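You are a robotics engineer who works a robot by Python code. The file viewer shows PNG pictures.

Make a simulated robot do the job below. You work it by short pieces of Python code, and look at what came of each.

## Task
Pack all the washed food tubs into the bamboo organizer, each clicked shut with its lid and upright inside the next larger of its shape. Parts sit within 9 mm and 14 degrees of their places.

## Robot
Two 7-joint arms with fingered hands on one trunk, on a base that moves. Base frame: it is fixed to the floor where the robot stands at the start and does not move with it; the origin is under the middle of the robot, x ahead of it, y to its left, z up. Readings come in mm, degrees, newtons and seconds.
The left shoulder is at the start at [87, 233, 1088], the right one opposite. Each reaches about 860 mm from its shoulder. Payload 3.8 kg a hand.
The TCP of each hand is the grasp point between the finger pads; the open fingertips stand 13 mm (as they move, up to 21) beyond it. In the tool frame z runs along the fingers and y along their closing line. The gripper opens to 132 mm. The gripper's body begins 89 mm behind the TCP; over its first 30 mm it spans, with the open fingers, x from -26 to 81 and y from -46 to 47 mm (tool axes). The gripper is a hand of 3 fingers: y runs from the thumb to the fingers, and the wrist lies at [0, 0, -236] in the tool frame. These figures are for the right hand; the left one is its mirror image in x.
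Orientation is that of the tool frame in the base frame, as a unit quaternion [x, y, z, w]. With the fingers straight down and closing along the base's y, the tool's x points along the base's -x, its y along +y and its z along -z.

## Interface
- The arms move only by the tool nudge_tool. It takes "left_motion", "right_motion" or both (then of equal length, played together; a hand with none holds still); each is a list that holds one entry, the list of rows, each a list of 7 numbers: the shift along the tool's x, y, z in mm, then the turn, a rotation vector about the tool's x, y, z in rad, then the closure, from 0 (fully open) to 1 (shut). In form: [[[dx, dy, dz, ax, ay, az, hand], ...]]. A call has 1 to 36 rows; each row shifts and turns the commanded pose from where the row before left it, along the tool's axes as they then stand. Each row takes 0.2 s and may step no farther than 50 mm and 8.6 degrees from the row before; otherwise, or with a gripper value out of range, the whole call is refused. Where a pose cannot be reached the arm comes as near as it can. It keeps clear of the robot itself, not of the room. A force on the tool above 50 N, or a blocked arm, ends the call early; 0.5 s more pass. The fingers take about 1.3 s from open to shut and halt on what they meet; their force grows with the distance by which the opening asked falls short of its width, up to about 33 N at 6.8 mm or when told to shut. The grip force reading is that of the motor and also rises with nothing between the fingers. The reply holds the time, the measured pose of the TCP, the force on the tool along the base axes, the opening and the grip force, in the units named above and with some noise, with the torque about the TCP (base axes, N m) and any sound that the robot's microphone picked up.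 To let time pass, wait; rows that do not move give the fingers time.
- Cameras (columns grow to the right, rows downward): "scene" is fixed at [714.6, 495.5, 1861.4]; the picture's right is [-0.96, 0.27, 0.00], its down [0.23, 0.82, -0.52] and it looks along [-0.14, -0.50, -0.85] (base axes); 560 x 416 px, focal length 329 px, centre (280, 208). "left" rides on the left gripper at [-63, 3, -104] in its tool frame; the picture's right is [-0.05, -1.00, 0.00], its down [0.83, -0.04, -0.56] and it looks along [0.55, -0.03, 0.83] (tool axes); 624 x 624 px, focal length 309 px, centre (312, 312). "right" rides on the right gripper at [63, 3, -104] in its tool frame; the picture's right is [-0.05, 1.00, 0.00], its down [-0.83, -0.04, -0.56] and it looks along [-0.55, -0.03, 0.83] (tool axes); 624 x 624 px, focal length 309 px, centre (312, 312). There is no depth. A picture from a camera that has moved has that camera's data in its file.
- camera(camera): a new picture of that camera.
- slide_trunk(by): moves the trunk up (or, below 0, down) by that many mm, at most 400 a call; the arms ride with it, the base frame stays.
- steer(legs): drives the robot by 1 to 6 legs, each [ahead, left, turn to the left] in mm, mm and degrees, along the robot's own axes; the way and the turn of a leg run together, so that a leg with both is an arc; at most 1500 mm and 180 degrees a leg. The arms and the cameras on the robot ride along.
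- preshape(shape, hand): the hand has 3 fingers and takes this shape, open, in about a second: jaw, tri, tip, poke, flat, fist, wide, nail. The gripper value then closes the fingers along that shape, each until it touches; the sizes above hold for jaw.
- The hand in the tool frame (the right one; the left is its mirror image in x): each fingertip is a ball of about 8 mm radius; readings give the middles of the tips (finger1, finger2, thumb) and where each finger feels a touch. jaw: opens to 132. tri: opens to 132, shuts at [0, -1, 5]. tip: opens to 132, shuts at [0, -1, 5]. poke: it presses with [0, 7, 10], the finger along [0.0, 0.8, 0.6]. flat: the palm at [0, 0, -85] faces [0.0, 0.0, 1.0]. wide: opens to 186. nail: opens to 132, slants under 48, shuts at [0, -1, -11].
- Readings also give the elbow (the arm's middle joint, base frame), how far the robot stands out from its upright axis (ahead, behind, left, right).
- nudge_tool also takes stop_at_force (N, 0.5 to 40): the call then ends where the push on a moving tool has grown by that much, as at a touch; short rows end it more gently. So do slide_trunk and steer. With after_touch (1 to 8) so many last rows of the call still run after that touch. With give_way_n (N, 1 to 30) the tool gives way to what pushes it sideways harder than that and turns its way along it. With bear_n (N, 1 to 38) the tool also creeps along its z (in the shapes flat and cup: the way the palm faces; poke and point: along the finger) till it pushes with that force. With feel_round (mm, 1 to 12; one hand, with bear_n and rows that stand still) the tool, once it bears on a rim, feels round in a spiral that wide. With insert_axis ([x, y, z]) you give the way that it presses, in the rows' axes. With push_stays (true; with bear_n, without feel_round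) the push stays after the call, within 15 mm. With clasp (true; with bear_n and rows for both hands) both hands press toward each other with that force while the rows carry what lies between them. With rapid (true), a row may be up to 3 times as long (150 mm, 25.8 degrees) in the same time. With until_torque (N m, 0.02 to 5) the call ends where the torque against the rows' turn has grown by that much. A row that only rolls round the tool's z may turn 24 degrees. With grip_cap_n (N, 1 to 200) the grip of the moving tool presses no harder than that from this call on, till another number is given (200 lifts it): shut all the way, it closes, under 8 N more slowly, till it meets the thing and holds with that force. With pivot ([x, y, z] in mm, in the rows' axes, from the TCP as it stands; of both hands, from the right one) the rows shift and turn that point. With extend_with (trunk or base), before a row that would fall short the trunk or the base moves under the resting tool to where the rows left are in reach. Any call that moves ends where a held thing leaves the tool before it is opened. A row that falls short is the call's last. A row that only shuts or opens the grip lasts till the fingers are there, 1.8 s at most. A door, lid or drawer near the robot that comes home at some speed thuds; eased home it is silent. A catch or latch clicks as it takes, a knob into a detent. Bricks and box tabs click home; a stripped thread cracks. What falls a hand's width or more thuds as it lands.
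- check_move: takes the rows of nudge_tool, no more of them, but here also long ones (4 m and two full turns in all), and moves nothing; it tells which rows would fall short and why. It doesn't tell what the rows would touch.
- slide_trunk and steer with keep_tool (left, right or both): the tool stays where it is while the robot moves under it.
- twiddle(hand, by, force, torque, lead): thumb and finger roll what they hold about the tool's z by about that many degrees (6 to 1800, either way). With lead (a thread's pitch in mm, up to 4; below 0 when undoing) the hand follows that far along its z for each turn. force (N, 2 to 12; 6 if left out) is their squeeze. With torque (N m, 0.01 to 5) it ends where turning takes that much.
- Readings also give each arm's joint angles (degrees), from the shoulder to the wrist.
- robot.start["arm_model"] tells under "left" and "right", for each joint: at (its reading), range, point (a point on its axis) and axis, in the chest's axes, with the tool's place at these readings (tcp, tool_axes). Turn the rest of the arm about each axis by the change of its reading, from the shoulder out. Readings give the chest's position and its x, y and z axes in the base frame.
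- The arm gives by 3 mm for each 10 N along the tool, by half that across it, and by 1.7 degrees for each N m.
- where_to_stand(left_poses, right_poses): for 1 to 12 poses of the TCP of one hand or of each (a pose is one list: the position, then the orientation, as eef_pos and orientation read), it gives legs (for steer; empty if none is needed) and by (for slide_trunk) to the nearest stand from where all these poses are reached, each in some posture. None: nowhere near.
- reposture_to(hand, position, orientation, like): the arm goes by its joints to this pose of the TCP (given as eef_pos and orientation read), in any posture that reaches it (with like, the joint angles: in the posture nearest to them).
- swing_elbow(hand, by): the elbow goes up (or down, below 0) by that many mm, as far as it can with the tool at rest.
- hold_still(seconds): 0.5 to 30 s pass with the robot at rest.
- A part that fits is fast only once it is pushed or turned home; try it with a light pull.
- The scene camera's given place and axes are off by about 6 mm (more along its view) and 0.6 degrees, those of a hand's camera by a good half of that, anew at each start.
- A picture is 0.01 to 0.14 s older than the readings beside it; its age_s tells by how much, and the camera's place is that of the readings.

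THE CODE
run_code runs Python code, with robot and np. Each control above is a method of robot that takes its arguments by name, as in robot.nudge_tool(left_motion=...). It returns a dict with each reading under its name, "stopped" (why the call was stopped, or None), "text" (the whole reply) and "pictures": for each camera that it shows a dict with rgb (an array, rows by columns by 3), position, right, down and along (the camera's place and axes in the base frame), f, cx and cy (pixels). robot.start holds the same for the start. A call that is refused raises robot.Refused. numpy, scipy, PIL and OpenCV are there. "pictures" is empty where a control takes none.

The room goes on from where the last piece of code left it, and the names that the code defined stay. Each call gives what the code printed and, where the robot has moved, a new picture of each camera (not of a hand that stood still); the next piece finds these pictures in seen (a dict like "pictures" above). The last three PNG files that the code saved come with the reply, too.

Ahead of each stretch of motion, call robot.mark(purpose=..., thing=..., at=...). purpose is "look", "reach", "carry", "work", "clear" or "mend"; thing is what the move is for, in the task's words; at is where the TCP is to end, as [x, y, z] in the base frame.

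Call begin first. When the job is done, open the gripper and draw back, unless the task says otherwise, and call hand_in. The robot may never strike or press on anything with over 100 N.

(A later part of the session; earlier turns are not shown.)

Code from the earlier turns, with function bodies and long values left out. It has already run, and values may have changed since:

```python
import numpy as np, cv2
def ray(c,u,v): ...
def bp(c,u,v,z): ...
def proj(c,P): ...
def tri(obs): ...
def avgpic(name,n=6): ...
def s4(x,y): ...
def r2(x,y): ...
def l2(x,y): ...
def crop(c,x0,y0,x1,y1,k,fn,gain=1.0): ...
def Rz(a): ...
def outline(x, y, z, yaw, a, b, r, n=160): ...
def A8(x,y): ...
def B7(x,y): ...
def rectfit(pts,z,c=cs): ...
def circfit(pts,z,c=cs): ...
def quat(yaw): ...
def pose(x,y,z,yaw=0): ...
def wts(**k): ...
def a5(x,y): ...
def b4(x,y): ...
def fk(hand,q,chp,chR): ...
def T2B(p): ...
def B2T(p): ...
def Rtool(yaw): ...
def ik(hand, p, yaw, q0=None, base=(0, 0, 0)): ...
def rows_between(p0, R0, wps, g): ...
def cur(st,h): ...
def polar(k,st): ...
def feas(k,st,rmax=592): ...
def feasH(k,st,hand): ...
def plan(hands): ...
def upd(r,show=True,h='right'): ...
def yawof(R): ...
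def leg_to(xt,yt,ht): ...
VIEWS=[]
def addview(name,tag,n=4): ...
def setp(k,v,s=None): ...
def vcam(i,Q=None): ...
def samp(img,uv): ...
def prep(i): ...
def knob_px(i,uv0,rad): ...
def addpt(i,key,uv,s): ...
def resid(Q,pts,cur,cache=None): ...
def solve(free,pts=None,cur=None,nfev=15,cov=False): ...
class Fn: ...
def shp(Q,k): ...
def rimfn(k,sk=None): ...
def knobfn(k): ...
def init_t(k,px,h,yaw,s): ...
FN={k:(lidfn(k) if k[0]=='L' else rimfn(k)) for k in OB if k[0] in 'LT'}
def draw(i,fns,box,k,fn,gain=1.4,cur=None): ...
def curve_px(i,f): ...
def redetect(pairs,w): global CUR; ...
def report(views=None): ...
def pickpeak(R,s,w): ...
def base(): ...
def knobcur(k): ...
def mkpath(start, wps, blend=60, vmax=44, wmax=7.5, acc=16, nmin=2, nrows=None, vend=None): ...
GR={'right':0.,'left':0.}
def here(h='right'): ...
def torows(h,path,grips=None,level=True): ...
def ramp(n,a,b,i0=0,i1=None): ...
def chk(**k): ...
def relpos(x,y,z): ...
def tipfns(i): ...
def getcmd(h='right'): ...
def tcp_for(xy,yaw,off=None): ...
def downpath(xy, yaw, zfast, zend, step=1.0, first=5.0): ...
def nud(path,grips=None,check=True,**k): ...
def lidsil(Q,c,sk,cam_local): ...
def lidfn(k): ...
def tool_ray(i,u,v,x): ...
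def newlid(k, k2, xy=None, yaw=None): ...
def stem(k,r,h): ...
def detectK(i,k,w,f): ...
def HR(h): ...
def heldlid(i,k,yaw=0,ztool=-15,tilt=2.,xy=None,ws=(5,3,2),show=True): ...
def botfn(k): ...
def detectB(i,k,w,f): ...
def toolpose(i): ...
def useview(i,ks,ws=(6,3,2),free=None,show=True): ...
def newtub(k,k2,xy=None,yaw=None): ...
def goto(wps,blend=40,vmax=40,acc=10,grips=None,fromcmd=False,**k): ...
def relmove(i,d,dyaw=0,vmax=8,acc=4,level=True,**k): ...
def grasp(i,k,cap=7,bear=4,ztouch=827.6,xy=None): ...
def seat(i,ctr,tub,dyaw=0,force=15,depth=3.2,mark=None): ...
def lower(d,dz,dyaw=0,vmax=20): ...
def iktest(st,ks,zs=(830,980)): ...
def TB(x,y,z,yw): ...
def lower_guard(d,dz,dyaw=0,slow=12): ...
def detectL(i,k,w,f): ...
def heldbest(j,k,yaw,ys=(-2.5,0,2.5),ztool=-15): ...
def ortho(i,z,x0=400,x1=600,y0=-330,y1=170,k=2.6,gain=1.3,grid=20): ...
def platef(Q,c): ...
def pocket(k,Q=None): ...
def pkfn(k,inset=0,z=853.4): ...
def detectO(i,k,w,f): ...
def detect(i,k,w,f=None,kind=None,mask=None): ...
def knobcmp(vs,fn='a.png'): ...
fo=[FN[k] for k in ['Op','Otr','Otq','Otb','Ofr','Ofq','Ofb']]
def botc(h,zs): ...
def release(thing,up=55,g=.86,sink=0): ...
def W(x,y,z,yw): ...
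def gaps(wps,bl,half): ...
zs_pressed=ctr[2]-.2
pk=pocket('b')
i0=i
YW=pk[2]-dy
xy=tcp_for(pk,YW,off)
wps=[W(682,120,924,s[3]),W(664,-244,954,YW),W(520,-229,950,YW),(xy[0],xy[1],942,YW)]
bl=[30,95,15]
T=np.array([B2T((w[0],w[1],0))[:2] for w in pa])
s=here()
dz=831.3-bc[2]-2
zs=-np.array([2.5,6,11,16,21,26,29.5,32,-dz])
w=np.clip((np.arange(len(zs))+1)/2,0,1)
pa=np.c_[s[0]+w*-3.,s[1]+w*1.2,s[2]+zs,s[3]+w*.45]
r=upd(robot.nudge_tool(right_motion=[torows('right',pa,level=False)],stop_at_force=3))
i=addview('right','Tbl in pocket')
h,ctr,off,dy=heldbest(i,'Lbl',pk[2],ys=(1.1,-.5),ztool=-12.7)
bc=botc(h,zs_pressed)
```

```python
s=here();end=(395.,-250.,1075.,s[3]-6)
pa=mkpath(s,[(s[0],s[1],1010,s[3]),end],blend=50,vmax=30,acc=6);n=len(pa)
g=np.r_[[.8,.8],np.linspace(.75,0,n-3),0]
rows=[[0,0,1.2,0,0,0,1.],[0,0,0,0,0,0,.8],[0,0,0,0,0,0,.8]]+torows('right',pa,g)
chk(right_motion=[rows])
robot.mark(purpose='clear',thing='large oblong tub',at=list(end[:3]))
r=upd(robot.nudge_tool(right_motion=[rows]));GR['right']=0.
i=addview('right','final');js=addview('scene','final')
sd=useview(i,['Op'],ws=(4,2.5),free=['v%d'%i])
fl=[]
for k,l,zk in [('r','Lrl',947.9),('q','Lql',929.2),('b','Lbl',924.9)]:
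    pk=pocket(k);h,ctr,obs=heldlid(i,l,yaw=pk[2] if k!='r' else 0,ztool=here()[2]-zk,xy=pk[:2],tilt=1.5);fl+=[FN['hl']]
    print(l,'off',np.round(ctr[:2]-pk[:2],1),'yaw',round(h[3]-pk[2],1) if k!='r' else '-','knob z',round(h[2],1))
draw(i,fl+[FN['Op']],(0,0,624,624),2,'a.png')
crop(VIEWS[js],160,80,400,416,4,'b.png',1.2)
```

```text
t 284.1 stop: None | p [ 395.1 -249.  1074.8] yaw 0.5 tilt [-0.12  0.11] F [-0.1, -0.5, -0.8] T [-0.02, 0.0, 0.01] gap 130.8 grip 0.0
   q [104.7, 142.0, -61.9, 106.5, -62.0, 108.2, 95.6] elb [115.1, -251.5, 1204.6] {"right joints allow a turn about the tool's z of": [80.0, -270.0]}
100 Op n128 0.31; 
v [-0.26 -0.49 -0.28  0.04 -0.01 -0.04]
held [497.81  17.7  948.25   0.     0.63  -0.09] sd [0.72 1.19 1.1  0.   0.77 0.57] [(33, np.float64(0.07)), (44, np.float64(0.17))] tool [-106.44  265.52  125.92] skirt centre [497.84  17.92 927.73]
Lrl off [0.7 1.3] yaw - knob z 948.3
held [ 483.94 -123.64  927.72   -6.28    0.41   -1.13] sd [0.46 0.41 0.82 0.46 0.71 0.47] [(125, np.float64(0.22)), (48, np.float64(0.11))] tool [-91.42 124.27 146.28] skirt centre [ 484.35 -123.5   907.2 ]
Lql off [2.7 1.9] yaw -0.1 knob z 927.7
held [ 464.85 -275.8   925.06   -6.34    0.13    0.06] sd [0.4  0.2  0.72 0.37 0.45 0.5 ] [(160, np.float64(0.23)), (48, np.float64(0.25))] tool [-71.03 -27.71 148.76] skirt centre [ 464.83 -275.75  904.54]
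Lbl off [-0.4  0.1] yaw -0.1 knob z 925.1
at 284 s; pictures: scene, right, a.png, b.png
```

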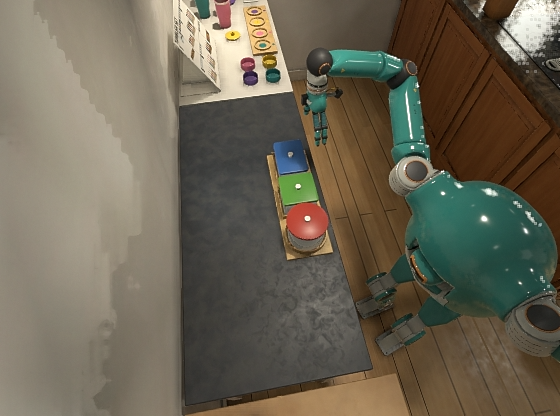

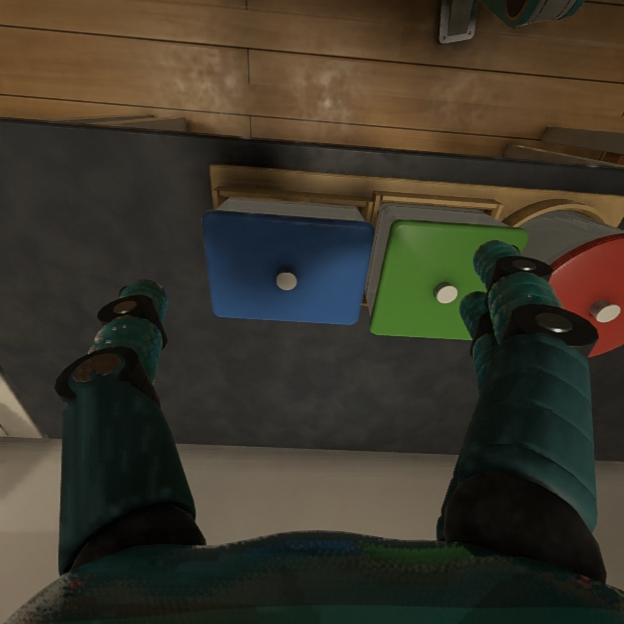

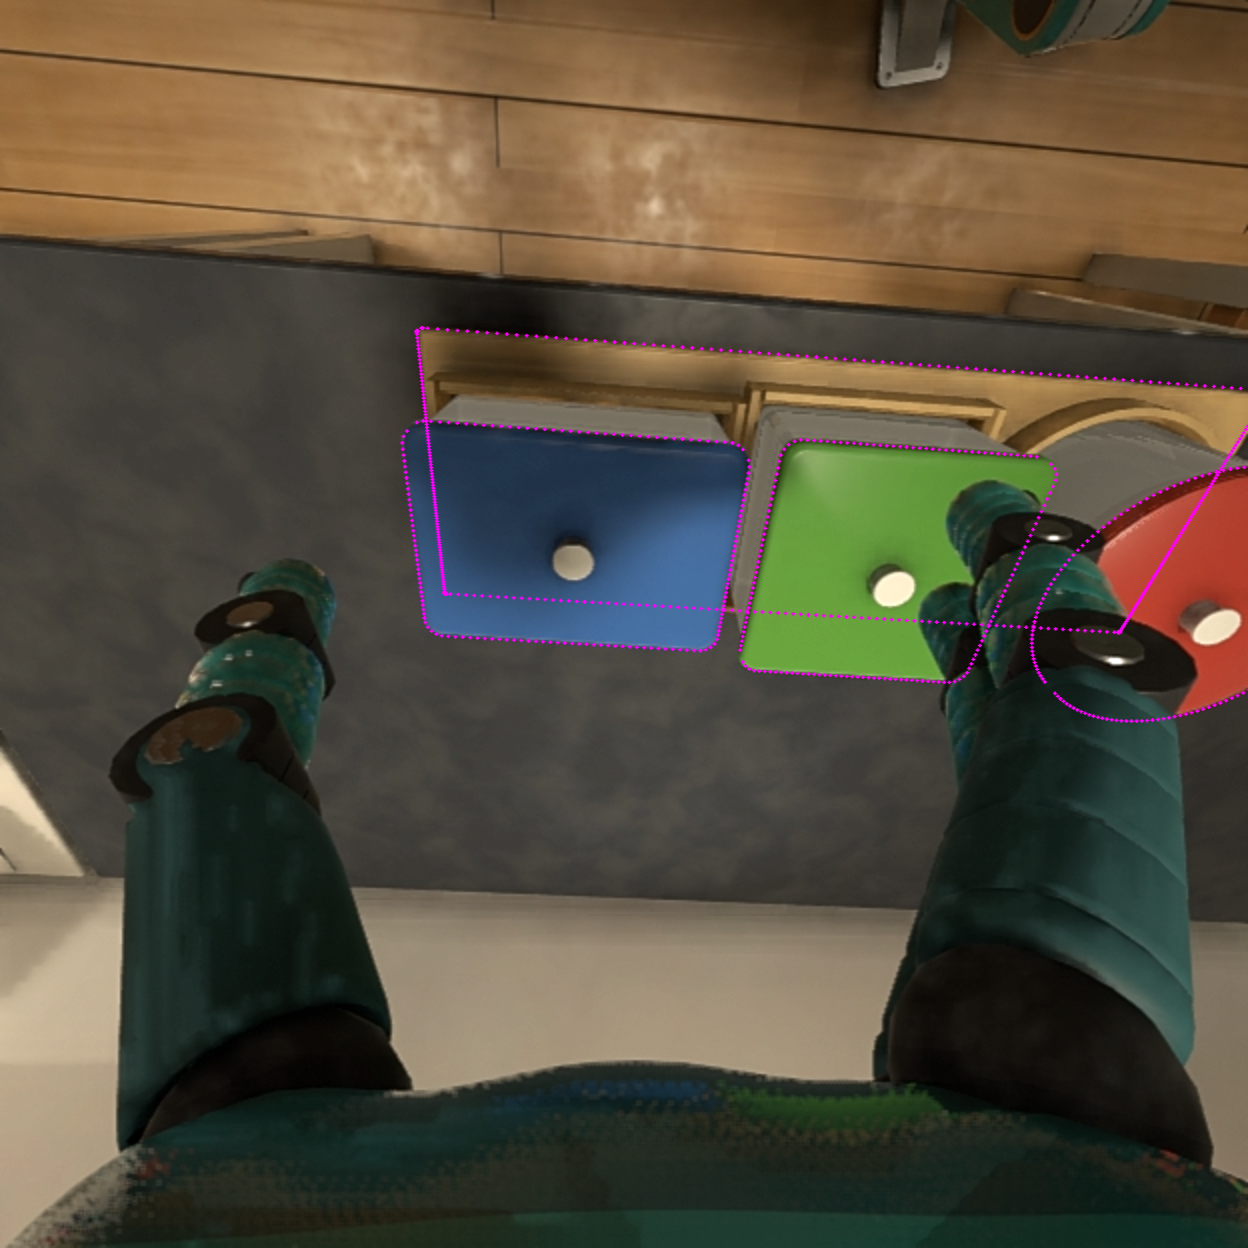

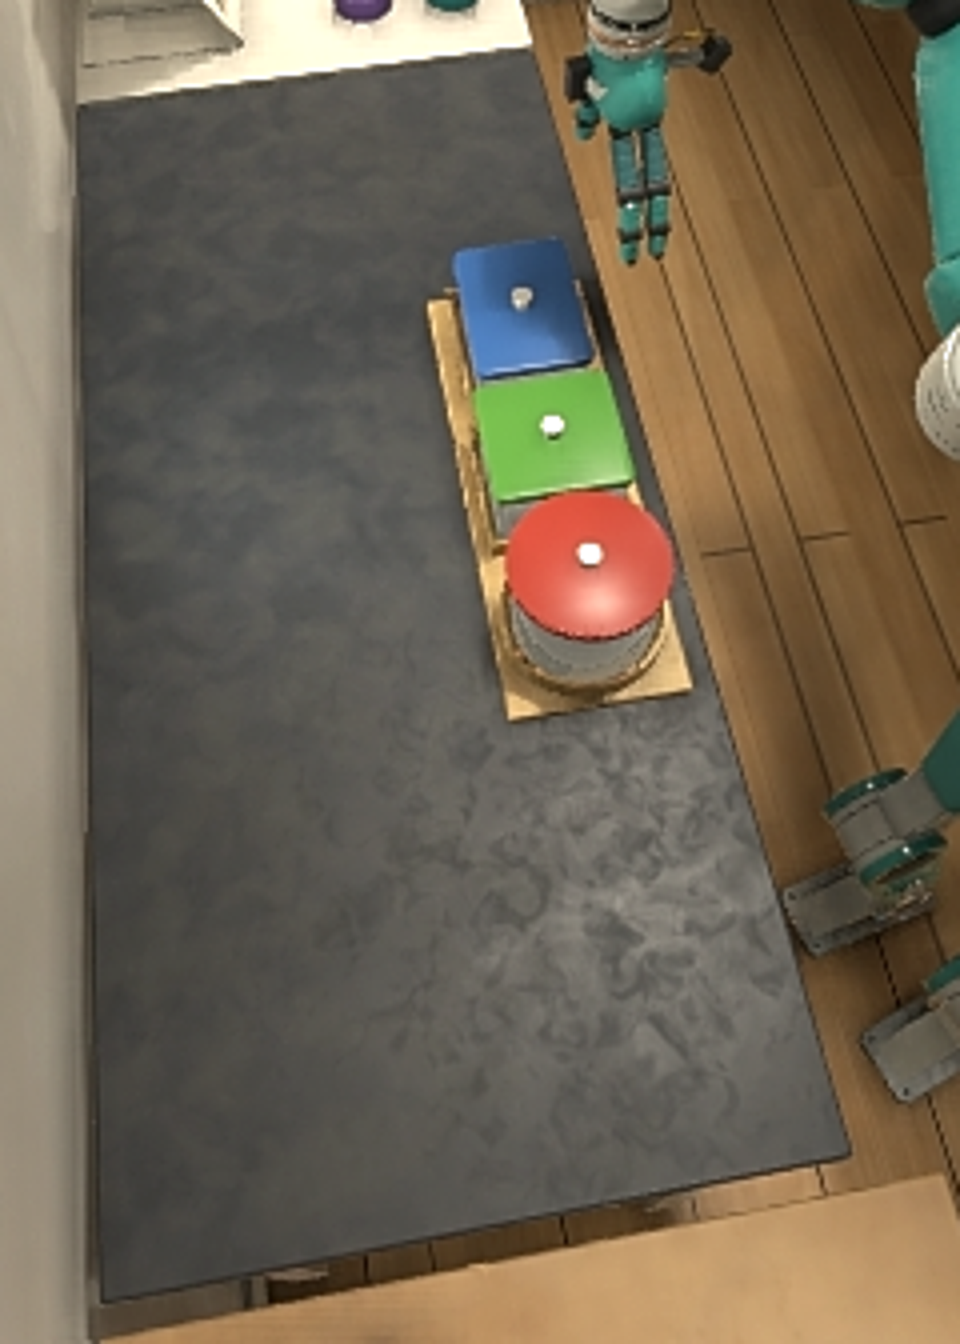

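Request:
hand_in()

```text
Handed in.
```

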